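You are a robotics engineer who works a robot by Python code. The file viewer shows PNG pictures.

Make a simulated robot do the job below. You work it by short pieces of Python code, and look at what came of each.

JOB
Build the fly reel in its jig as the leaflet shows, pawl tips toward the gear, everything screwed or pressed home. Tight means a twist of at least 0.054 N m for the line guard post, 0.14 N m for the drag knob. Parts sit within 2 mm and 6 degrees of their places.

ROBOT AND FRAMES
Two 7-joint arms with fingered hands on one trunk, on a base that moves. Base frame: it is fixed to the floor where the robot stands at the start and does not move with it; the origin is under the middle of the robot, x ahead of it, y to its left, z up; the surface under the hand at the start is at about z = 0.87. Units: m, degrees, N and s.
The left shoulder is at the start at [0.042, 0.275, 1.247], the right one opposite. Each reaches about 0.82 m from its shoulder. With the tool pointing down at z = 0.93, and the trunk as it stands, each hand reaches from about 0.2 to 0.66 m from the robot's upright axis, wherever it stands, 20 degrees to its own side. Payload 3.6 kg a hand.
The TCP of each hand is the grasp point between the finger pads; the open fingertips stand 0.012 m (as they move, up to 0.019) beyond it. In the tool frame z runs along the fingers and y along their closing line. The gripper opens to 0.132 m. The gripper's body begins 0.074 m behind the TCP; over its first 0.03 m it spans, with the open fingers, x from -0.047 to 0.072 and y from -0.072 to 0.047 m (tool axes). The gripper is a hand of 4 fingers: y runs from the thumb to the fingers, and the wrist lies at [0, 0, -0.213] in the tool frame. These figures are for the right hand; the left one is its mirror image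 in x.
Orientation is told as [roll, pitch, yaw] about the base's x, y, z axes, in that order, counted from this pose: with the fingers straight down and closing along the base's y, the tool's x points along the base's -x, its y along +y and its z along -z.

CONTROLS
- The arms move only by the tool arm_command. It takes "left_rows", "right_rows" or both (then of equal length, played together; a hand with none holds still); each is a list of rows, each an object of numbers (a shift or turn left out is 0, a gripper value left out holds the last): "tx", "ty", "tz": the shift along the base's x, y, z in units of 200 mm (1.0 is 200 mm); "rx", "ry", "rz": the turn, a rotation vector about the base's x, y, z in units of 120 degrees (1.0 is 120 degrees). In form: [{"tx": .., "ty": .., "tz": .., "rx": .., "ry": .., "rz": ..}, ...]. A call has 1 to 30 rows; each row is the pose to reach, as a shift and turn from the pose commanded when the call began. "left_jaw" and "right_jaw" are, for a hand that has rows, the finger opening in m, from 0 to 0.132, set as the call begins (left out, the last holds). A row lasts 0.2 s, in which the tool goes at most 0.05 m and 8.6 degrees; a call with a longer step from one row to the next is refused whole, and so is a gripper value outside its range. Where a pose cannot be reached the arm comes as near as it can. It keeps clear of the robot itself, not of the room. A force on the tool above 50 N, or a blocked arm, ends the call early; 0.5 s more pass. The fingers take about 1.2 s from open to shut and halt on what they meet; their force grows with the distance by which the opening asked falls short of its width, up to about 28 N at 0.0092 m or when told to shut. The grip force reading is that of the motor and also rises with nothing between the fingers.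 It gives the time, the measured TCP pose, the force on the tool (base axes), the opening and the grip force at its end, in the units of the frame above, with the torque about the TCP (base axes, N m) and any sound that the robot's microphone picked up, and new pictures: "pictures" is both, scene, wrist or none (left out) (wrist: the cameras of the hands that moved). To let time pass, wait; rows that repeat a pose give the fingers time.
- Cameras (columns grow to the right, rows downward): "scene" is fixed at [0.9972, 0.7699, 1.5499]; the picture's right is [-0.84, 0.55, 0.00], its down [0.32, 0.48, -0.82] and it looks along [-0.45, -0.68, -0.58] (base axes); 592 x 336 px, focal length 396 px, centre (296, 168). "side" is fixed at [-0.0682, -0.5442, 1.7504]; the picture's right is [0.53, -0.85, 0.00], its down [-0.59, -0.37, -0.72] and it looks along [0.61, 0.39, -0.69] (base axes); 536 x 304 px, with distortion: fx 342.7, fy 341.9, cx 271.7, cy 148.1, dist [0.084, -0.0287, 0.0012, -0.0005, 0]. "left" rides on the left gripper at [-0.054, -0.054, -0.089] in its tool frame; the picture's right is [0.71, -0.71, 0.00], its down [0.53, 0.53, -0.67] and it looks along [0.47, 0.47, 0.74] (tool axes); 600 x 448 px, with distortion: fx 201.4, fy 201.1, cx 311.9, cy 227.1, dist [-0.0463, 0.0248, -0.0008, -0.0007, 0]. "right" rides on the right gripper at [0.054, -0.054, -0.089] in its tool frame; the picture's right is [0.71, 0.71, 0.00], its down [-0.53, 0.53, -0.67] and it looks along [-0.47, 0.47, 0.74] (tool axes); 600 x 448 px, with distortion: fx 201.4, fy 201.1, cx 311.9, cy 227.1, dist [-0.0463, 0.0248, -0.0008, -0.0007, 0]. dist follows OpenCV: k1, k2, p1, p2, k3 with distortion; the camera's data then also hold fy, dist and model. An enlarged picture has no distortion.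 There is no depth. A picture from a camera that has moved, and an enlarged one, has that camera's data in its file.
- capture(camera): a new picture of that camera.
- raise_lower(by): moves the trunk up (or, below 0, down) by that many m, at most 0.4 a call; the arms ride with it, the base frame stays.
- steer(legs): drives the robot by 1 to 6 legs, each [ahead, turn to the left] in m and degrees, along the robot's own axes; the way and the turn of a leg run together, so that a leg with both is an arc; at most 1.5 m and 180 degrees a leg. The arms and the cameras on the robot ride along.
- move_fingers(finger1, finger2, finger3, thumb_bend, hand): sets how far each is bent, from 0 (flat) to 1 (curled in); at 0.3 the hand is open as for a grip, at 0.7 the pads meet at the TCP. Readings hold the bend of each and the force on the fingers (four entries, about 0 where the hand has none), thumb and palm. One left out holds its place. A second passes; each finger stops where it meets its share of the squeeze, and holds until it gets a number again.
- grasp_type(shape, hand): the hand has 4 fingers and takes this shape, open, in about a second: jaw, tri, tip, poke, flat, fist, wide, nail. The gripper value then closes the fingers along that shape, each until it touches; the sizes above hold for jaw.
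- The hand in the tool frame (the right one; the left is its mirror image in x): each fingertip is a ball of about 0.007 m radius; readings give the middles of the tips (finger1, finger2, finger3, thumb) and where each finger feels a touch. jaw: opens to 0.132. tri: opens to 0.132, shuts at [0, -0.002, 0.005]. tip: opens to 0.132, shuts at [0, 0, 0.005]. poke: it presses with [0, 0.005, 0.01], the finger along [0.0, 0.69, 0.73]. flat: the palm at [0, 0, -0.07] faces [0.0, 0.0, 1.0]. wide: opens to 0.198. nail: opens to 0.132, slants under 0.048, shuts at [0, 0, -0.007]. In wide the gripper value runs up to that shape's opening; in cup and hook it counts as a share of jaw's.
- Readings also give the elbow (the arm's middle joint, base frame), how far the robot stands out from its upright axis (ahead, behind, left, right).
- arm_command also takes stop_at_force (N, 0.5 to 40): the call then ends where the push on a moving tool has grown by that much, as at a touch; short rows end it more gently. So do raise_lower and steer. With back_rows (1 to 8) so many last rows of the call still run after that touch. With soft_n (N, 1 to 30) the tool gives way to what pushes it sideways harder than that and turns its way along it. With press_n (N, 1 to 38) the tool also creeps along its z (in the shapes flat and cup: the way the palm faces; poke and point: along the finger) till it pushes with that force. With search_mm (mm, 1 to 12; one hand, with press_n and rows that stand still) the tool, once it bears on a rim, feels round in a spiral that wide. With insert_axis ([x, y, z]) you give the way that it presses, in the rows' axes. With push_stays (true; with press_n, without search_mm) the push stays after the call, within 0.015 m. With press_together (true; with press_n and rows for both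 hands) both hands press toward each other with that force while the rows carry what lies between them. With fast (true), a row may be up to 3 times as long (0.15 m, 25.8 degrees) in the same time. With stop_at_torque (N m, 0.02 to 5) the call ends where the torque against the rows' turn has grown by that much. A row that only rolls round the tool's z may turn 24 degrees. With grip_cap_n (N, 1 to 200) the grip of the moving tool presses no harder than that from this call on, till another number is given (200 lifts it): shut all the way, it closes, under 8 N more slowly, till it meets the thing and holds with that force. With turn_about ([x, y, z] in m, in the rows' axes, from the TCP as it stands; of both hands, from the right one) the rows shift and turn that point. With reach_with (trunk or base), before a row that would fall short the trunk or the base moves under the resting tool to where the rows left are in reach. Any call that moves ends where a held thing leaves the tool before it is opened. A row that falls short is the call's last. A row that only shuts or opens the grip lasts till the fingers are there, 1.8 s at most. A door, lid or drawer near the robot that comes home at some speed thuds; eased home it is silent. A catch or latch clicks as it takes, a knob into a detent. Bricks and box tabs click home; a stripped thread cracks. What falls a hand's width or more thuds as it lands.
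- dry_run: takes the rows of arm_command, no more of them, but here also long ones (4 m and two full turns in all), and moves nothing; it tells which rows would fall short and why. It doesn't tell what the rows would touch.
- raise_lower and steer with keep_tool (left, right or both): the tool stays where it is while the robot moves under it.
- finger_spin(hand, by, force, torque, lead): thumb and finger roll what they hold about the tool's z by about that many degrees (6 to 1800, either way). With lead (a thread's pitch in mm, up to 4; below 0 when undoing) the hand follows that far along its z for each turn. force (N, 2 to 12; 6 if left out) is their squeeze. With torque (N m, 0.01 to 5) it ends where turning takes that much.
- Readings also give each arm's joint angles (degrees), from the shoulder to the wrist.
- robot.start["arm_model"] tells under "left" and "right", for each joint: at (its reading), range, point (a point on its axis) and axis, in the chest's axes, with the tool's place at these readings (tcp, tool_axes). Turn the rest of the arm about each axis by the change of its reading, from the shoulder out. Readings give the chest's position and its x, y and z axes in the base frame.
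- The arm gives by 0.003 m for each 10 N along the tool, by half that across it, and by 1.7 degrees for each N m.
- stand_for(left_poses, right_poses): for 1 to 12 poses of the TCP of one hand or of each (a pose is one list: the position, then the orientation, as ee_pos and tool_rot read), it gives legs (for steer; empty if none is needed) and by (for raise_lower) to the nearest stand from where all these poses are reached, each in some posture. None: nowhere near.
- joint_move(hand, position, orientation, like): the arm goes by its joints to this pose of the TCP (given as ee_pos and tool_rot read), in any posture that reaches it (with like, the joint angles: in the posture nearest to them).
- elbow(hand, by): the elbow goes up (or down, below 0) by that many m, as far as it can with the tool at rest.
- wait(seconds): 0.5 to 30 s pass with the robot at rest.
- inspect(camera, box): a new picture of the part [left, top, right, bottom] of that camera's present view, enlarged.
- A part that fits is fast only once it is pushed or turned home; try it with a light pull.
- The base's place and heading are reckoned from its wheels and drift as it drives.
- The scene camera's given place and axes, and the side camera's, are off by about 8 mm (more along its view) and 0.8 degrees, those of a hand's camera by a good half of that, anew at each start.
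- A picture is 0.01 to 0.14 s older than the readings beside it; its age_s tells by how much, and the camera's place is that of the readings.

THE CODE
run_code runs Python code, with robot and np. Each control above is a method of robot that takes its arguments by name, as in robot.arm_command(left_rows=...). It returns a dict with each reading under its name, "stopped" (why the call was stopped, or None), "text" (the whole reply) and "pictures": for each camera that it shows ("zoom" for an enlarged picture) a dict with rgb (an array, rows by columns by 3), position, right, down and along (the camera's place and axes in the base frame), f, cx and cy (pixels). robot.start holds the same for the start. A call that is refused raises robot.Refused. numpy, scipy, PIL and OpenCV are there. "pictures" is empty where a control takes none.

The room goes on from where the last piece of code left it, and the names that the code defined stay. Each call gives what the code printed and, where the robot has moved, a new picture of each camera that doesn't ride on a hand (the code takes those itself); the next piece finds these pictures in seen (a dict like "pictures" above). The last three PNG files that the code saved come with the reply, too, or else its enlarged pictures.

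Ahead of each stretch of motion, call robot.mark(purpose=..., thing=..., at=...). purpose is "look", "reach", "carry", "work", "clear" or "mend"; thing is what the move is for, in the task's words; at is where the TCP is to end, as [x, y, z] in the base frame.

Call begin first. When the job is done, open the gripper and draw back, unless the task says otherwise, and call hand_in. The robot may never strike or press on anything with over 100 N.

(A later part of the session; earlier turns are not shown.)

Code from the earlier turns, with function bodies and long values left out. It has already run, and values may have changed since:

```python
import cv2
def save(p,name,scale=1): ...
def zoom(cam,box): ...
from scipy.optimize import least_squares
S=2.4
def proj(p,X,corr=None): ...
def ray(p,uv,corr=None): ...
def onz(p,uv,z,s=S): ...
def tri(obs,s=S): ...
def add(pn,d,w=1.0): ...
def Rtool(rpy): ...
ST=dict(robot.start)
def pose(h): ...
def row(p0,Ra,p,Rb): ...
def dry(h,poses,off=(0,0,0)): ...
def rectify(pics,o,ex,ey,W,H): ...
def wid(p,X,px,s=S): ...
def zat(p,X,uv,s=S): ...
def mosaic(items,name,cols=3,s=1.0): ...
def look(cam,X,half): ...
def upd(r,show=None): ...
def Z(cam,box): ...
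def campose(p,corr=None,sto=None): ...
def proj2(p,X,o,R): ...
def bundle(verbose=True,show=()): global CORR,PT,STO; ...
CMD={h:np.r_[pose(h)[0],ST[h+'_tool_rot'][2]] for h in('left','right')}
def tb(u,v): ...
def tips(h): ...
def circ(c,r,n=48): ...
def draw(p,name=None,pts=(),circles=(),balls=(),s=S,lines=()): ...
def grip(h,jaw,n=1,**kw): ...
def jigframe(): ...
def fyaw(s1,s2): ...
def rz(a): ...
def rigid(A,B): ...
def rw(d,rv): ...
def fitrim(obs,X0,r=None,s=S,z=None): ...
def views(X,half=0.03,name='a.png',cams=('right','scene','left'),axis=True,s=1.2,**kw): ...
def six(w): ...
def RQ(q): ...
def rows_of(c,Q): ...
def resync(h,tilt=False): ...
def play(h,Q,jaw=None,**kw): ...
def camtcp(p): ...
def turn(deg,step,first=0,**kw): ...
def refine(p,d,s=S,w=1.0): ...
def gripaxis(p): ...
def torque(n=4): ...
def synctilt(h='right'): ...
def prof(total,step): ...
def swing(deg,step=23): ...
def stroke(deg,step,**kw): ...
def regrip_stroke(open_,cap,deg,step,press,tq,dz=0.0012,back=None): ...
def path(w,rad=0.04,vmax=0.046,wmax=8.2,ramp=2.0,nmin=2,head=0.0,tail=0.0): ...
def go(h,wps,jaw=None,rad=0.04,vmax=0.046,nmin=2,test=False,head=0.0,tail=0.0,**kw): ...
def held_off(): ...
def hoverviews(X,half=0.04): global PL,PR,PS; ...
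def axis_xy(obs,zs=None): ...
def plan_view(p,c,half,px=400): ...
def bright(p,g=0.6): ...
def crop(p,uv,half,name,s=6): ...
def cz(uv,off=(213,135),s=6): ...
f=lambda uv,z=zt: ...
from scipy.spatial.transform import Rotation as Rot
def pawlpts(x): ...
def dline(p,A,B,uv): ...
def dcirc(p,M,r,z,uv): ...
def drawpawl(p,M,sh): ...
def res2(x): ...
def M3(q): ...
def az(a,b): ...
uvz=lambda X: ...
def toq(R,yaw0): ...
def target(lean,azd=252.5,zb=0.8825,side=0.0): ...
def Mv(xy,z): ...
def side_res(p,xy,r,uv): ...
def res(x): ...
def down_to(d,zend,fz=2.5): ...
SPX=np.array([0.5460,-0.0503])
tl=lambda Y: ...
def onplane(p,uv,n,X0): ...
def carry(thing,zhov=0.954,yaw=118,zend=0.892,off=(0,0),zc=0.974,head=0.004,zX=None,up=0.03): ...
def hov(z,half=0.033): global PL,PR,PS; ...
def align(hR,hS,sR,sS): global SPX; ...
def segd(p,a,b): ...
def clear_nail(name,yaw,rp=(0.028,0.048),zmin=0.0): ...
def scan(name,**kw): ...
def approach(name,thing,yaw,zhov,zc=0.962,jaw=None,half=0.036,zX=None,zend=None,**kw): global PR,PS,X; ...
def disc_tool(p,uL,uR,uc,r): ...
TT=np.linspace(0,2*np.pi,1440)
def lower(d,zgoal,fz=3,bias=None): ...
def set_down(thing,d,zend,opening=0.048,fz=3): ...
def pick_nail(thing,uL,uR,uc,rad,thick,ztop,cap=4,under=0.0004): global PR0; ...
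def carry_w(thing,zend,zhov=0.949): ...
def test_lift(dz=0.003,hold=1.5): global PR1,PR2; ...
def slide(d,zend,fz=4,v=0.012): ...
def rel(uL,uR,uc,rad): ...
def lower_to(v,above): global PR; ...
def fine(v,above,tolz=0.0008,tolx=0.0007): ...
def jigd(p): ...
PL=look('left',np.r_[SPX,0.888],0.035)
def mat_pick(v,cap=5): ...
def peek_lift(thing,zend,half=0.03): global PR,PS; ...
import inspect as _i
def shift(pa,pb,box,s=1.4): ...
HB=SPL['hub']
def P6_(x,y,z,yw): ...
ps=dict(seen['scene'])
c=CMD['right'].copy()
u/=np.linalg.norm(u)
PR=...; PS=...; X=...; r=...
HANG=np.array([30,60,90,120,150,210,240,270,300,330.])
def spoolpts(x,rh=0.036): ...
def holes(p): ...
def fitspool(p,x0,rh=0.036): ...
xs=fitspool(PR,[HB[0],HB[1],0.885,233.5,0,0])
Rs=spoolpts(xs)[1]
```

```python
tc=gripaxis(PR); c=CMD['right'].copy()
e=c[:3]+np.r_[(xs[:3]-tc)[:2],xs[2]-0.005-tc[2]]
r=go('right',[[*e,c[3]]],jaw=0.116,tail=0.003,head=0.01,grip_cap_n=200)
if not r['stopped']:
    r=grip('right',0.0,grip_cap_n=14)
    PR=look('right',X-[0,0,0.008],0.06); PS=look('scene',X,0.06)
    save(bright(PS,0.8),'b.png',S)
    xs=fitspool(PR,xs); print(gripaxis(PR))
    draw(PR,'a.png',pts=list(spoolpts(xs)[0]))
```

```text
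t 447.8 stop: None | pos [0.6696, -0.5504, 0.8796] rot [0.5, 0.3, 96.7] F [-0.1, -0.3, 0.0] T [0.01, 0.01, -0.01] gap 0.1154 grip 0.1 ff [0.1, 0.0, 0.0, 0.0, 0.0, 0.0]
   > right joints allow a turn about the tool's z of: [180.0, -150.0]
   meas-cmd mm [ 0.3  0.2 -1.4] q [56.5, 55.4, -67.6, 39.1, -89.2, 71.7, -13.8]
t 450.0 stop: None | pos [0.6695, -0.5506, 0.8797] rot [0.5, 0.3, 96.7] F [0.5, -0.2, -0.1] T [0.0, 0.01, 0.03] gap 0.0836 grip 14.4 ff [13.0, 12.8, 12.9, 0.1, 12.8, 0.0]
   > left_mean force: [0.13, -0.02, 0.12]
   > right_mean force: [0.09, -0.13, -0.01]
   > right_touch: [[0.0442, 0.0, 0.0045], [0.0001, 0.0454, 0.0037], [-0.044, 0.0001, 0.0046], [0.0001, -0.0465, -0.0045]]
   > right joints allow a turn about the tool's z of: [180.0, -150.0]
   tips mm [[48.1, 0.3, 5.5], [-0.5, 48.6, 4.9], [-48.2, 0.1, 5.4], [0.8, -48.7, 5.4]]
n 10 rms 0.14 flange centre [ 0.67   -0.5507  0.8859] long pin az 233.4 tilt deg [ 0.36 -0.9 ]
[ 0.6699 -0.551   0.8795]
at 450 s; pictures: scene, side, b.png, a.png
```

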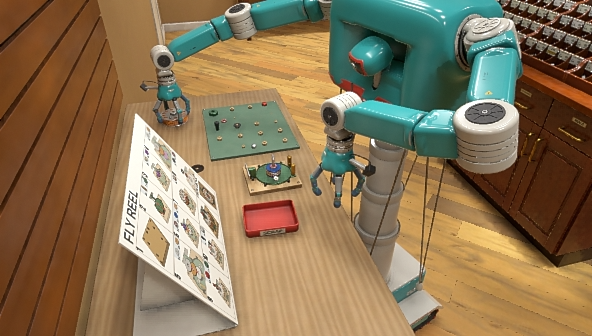

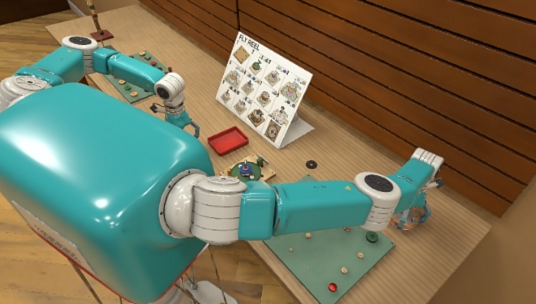

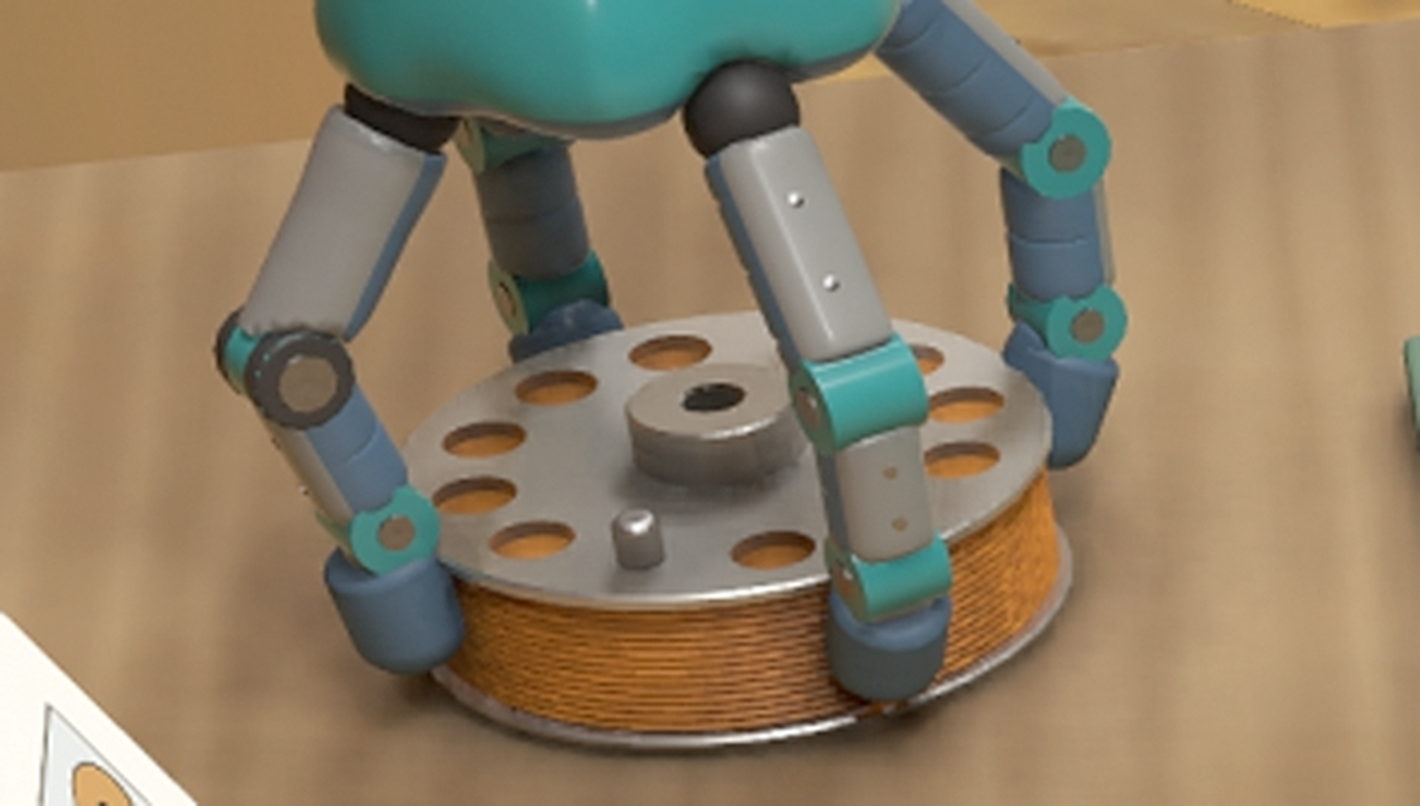

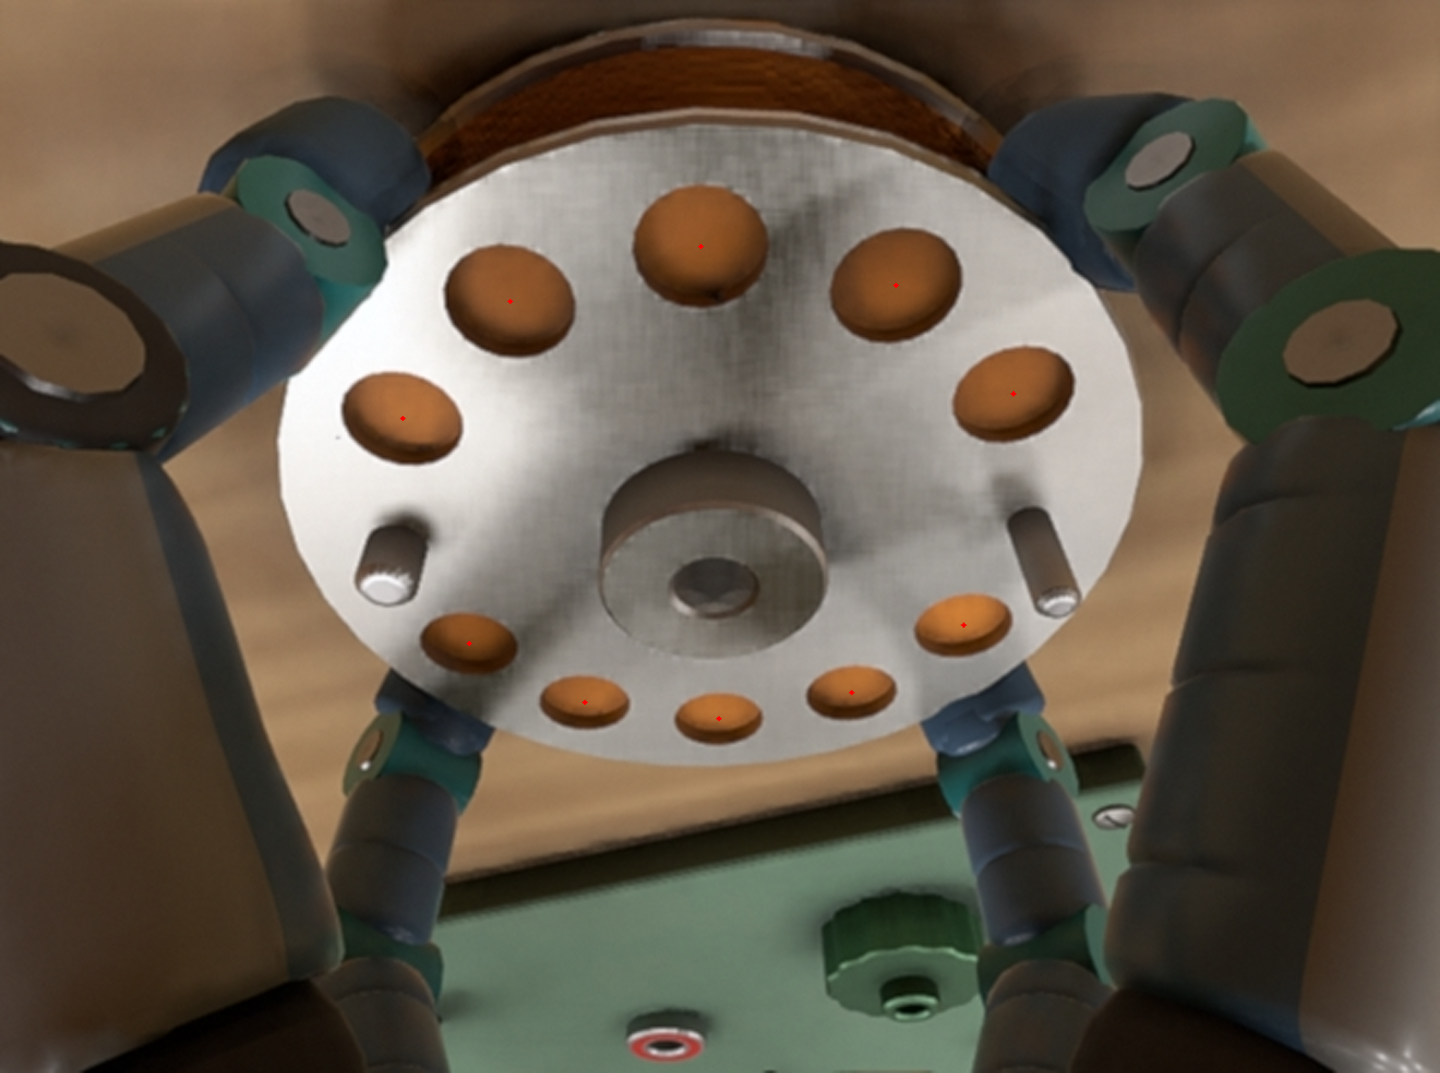

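```python
robot.mark(purpose='carry',thing='spool',at=[SPX[0],SPX[1],0.909])
c=CMD['right'].copy(); T=np.array([0.5450,-0.0503]); u=T-c[:2]; u/=np.linalg.norm(u); yaw=115.8
r=go('right',[[c[0],c[1],0.935,c[3]],[*(c[:2]+u*0.08),0.975,c[3]+3],[*(T-u*0.03),0.985,yaw],[*T,0.966,yaw]],rad=0.03,head=0.006,tail=0.003)
print(r['right_fingertips'])
def spoolviews(z):
    global PR,PS,PL,xs
    tp=pose('right')[0]
    PR=look('right',tp+[0,0,0.003],0.06); PS=look('scene',np.r_[SPX,z],0.05); PL=look('left',np.r_[SPX,z],0.055)
    xs=fitspool(PR,[tp[0],tp[1],tp[2]+0.0065,ST['right_tool_rot'][2]+136.7,0,0]); print('tcp',gripaxis(PR))
    draw(bright(PR,0.8),'a.png',pts=list(spoolpts(xs)[0])); save(bright(PS,0.8),'b.png',S); save(bright(PL,0.8),'c.png',S)
if not r['stopped']: spoolviews(0.935)
```

```text
t 454.1 stop: None | pos [0.5463, -0.0498, 0.9648] rot [0.2, 0.2, 115.5] F [0.1, 0.0, -0.7] T [0.0, 0.0, -0.01] gap 0.0835 grip 14.0 ff [12.6, 12.5, 12.5, 0.0, 12.4, 0.1]
   > right_touch: [[0.0438, 0.0, 0.0053], [0.0005, 0.0435, 0.0041], [-0.0438, -0.0007, 0.0056], [0.0004, -0.0466, -0.0038]]
   > right joints allow a turn about the tool's z of: [120.0, -230.0]
   meas-cmd mm [ 1.3  0.5 -1.2] q [73.1, 27.4, -73.6, 97.6, -103.5, 88.0, 57.5]
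[[0.0481, 0.0003, 0.0055], [-0.0005, 0.0486, 0.0049], [-0.0482, 0.0001, 0.0054], [0.0008, -0.0487, 0.0054]]
n 10 rms 0.14 flange centre [ 0.5459 -0.0494  0.9724] long pin az 252.2 tilt deg [ 0.88 -1.14]
tcp [ 0.5456 -0.0499  0.9662]
at 454 s; pictures: scene, side, a.png, b.png, c.png
```

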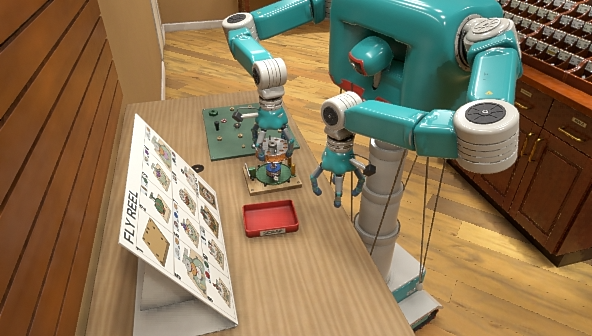

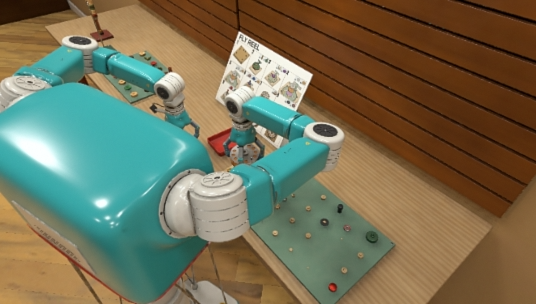

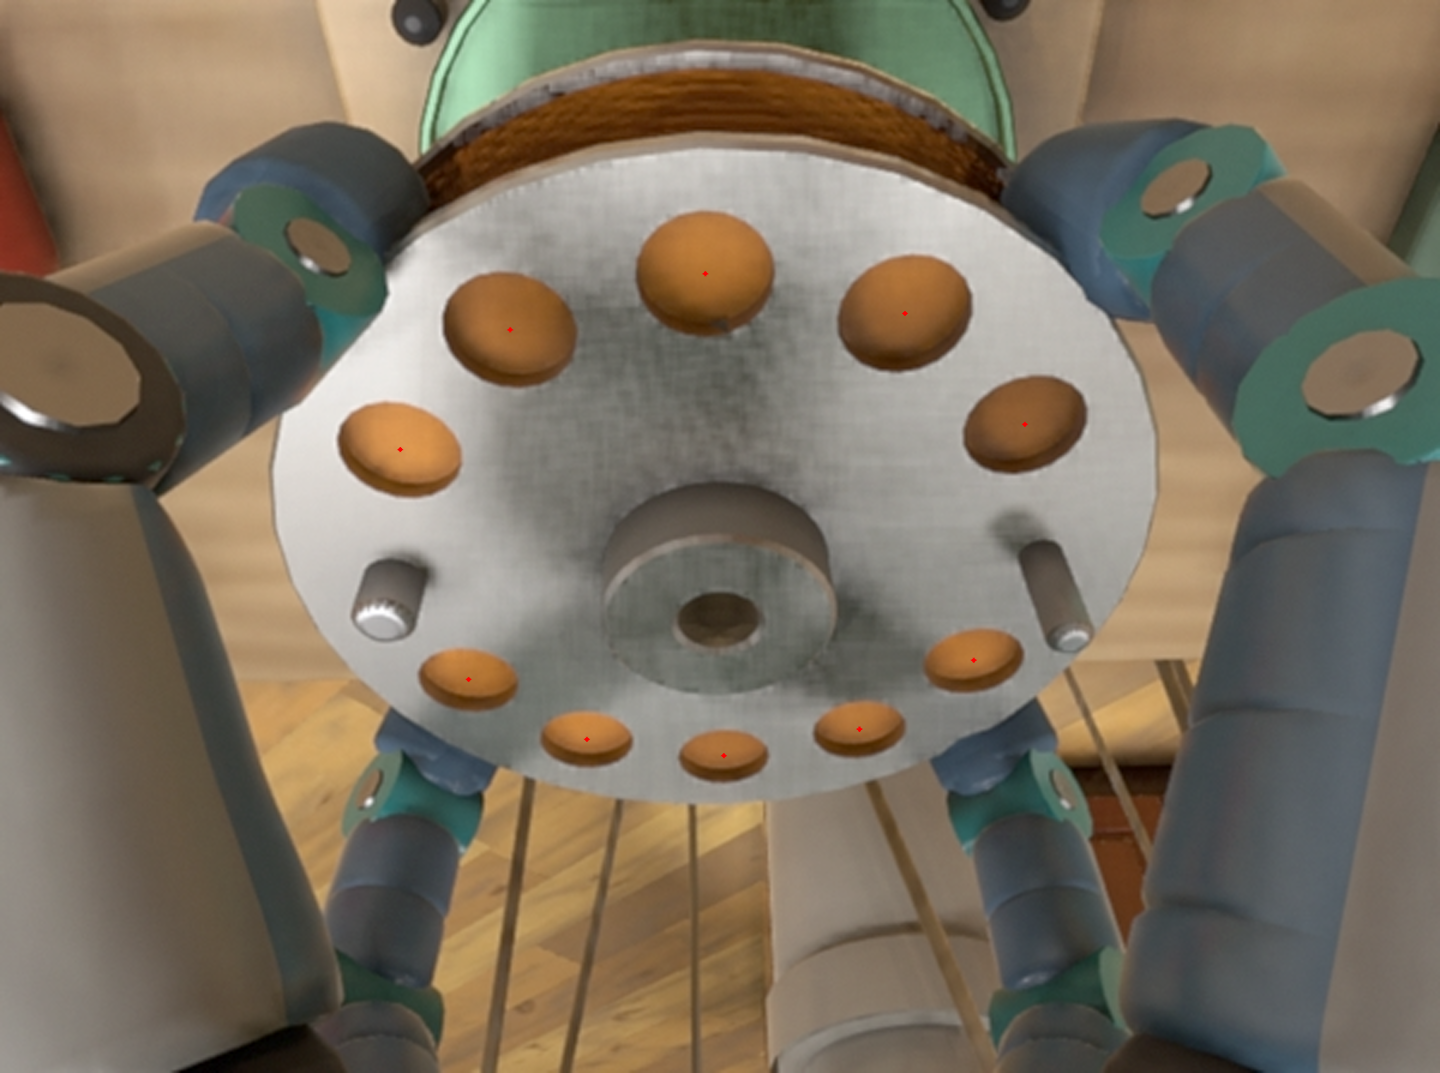

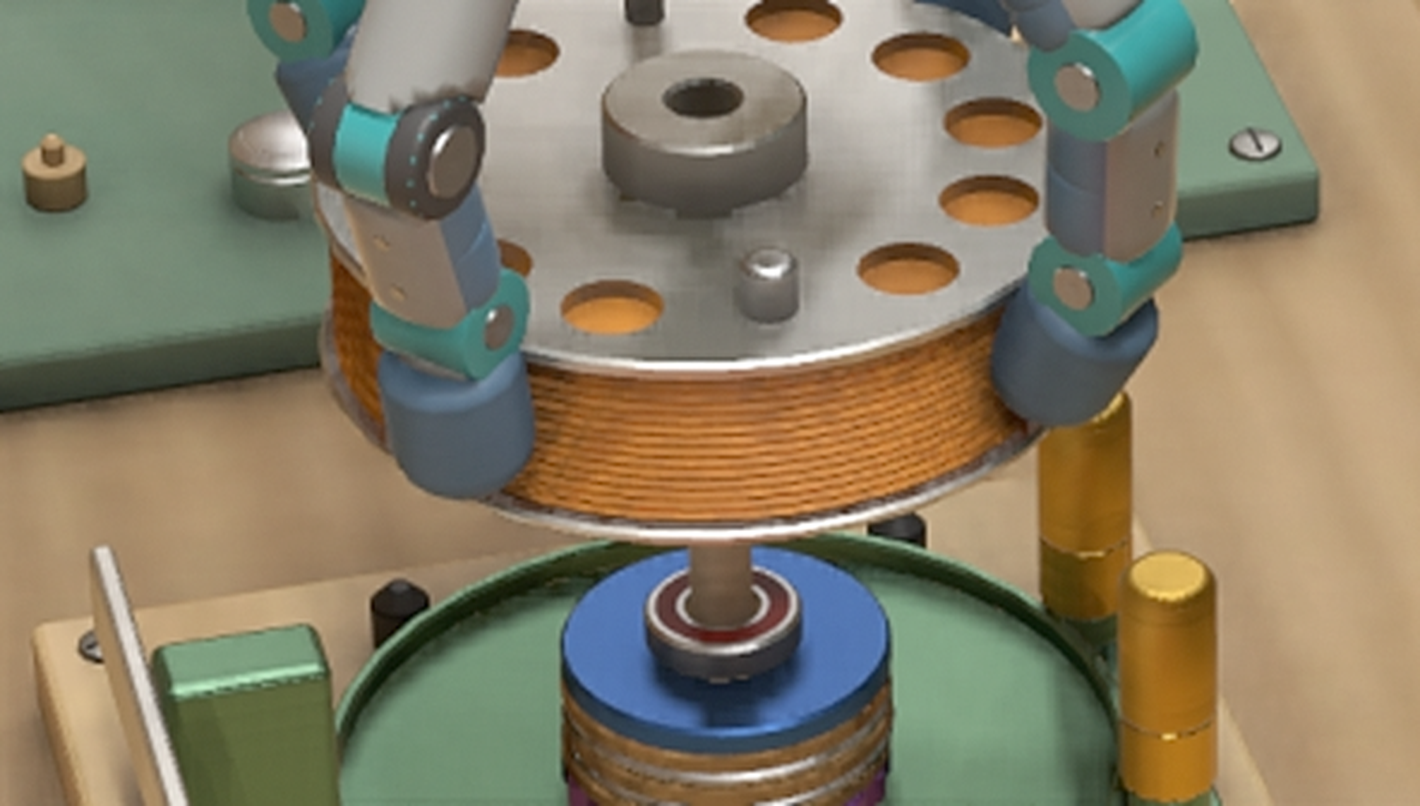

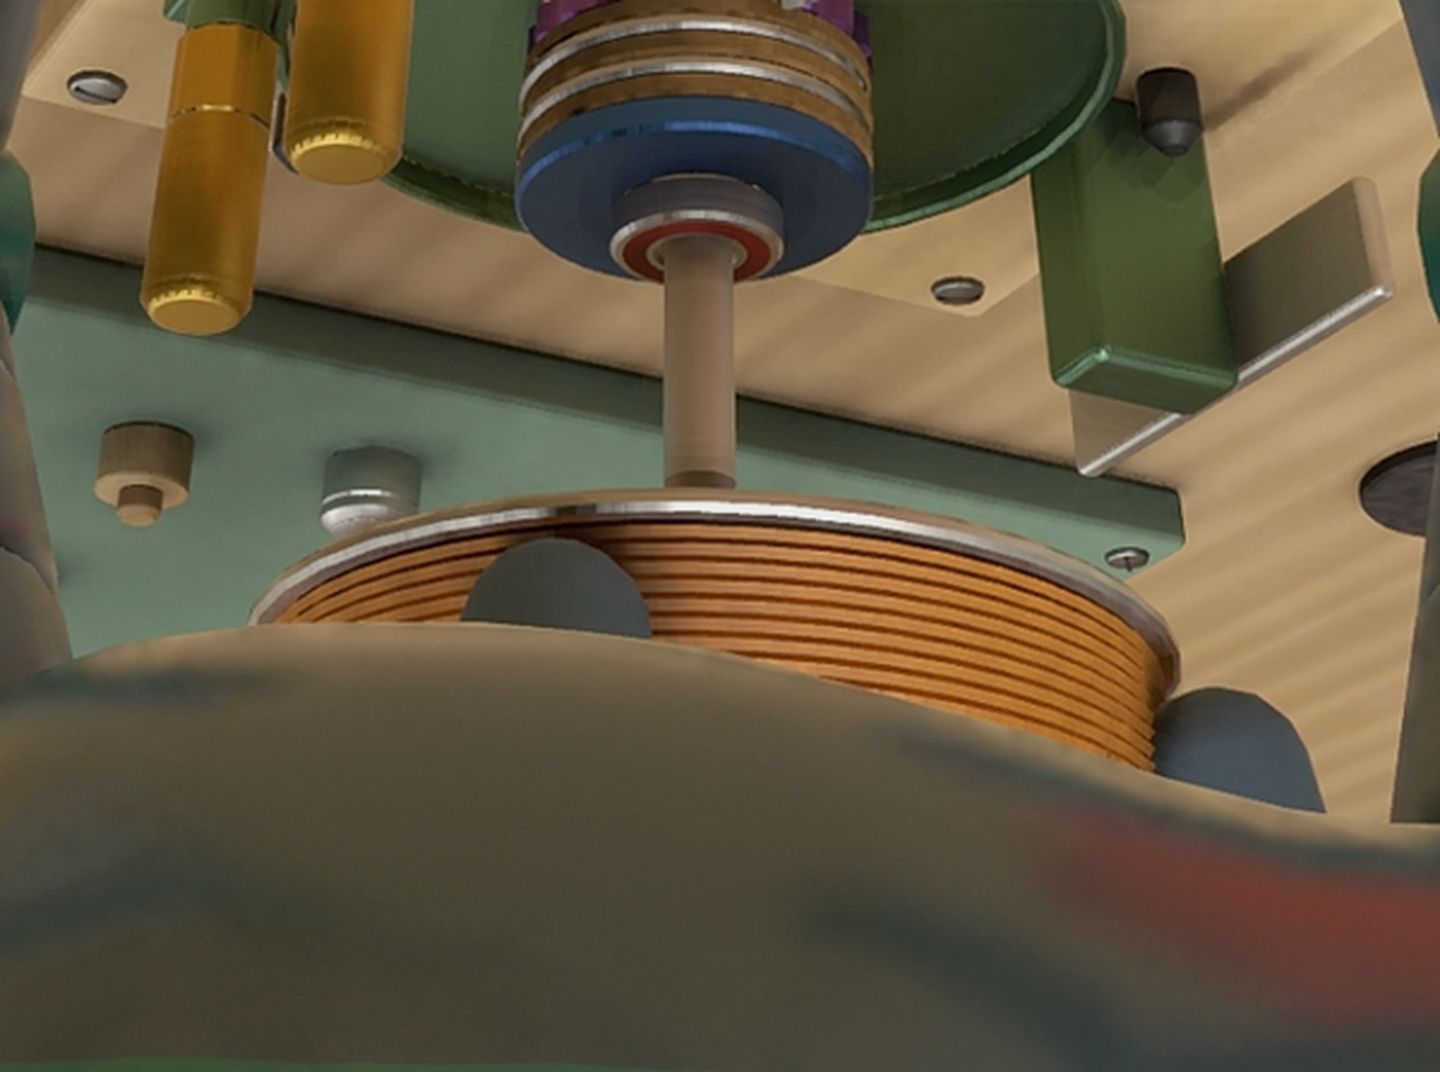

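```python
hb=tri([(PR,(719,620)),(PS,(703,97))]); print('hub',hb,'fit hub',xs[:3]+spoolpts(xs)[1]@[0,0,0.0085])
s1,_=axis_xy([(PS,(721,575)),(PL,(699,400))]); print('spindle S+L',s1)
Rs=spoolpts(xs)[1]; fc=hb-Rs@[0,0,0.0085]; bot=fc-Rs@[0,0,0.022]
ring=lambda c_,r_,R=np.eye(3):c_+r_*np.c_[np.cos(TT),np.sin(TT),0*TT]@R.T
for p,nm in ((PL,'L'),(PS,'S')):
    q=proj(p,ring(bot,0.048,Rs))*S; print(nm,q[:,0].min().round(),q[:,0].max().round(),q[:,1].min().round(),q[:,1].max().round())
# frame rim in the right camera
q=proj(PR,ring(np.r_[0.545,-0.0503,0.882],0.0505))*S
draw(bright(PR,0.8),'a.png',pts=list(ring(np.r_[0.545,-0.0503,0.882],0.0505)[::6]))
draw(bright(PL,0.8),'c.png',pts=list(ring(bot,0.048,Rs)[::4])+[np.r_[s1,z_] for z_ in (0.9,0.91,0.92,0.93)])
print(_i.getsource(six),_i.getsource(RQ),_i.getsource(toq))
```

```text
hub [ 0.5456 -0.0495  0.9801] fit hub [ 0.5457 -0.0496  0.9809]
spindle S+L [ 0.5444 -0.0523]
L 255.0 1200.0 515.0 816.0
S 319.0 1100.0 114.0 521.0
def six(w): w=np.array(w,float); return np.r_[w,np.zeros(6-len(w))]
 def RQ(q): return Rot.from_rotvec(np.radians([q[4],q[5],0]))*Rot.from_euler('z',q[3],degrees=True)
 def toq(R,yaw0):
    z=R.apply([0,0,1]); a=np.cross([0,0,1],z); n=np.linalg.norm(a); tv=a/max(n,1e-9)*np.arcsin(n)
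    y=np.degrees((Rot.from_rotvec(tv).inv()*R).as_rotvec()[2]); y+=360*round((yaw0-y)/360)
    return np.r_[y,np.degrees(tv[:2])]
at 454 s; pictures: a.png, c.png
```

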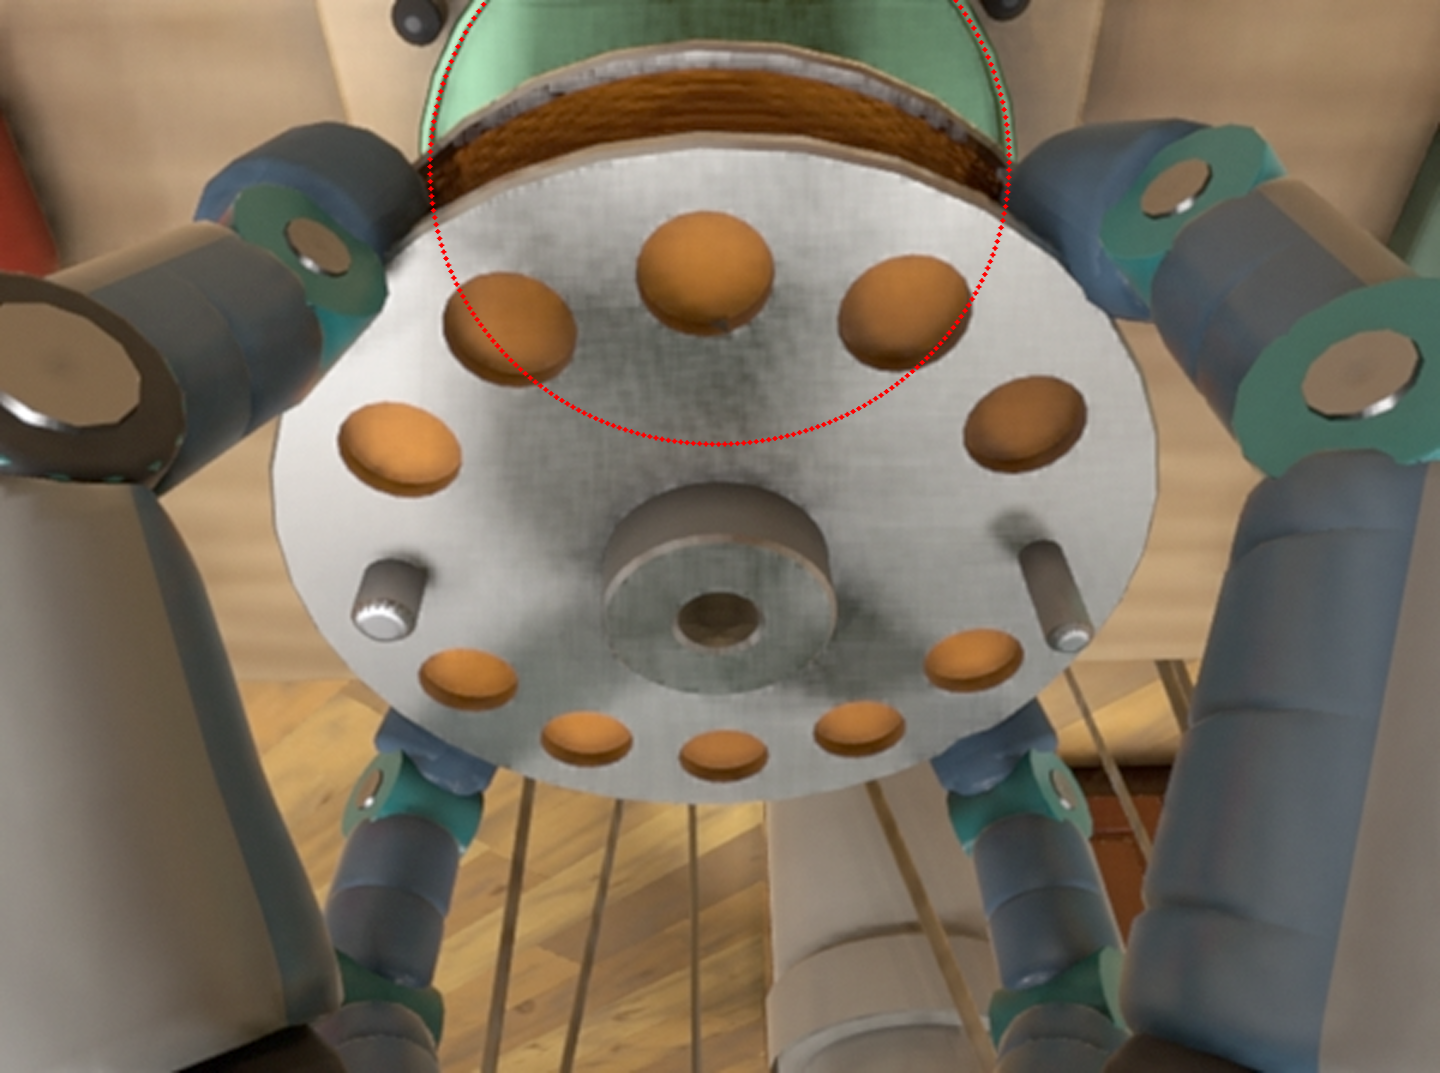

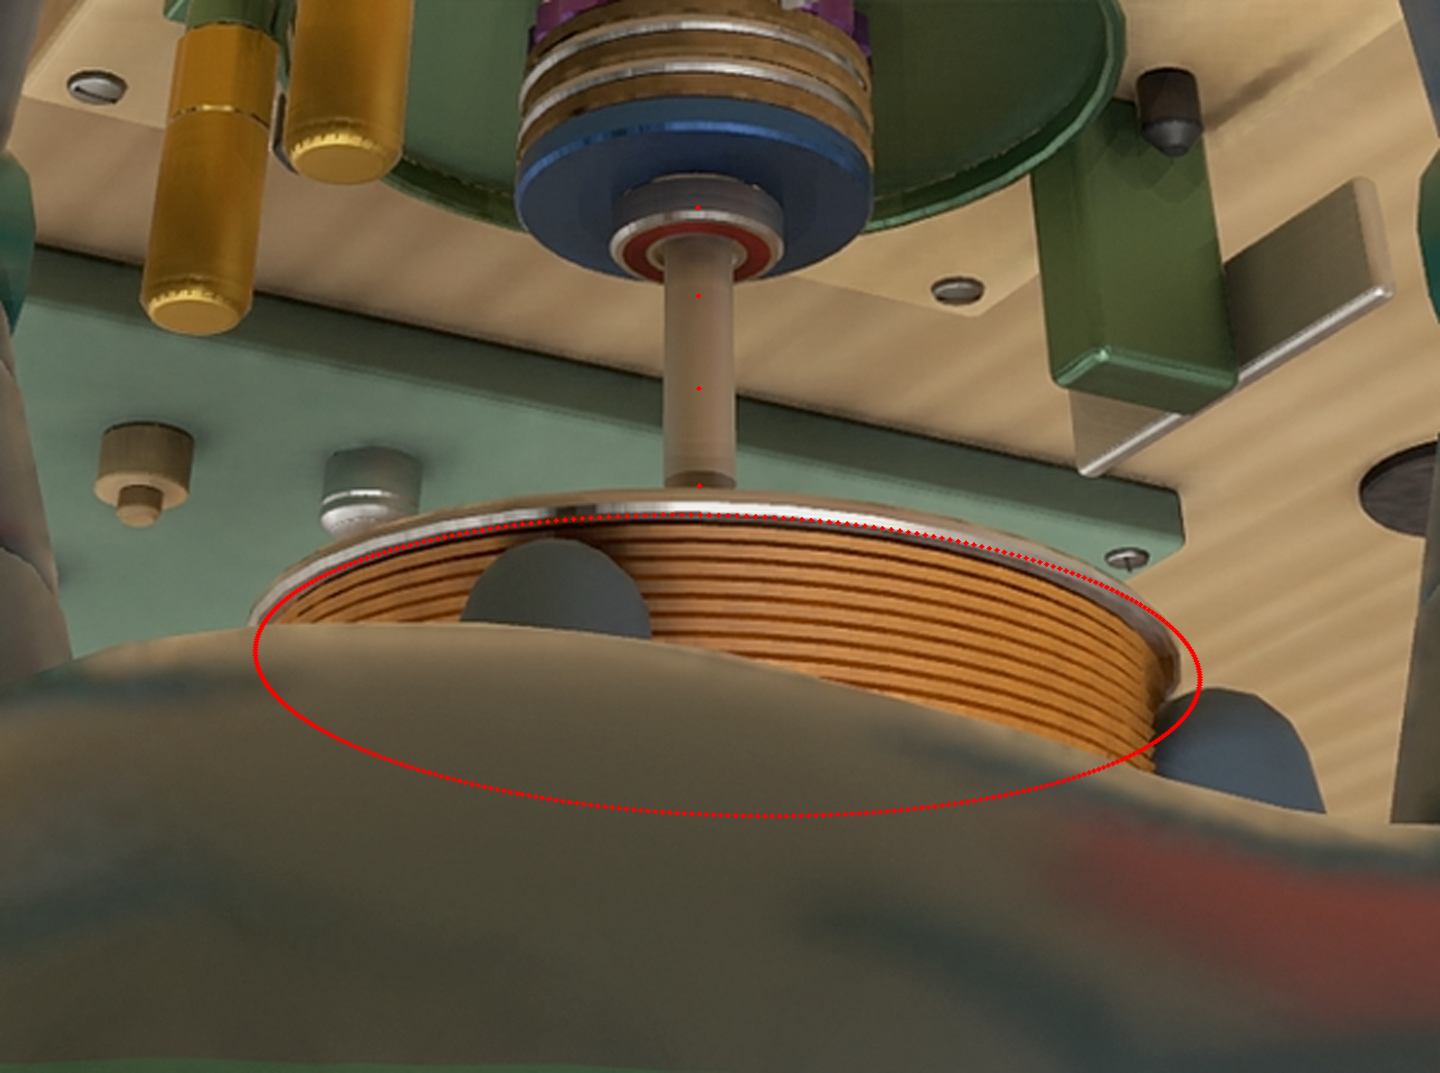

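```python
c=CMD['right'].copy(); e=c+[-0.0005,-0.0008,0,0.3,-0.6,1.1]
zs=[c[2]-0.002]+list(np.arange(c[2]-0.006,0.900,-0.005))
Q=np.array([np.r_[e[:2],z_,e[3:]] for z_ in zs]); print(len(Q))
r=play('right',Q,stop_at_force=4)
spoolviews(0.915)
```

```text
13
t 457.5 stop: stopped in row 13 (right hand): the force on the tool changed by as much as was asked; the commanded pose now lies on the row's line, as far along as the tool got | pos [0.5452, -0.0508, 0.9063] rot [1.4, 0.2, 115.9] F [1.1, 0.9, 0.8] T [-0.01, 0.02, 0.0] gap 0.0836 grip 14.1 ff [12.7, 12.8, 12.5, 0.0, 12.7, 0.0]
   > right_touch: [[0.0445, -0.0002, 0.0046], [-0.0004, 0.0441, 0.0044], [-0.0441, 0.0004, 0.0047], [0.0001, -0.0476, -0.0046]]
   > right joints allow a turn about the tool's z of: [140.0, -230.0]
   > stopped in row 13 (right hand): the force on the tool changed by as much as was asked; the commanded pose now lies on the row's line, as far along as the tool got
   meas-cmd mm [0. 0. 0.] q [68.7, 24.7, -77.7, 92.3, -107.6, 83.5, 54.5]
n 9 rms 0.16 flange centre [ 0.5444 -0.0504  0.9127] long pin az 252.7 tilt deg [ 0.35 -0.12]
tcp [ 0.544  -0.051   0.9064]
at 457 s; pictures: scene, side, a.png, b.png, c.png
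```

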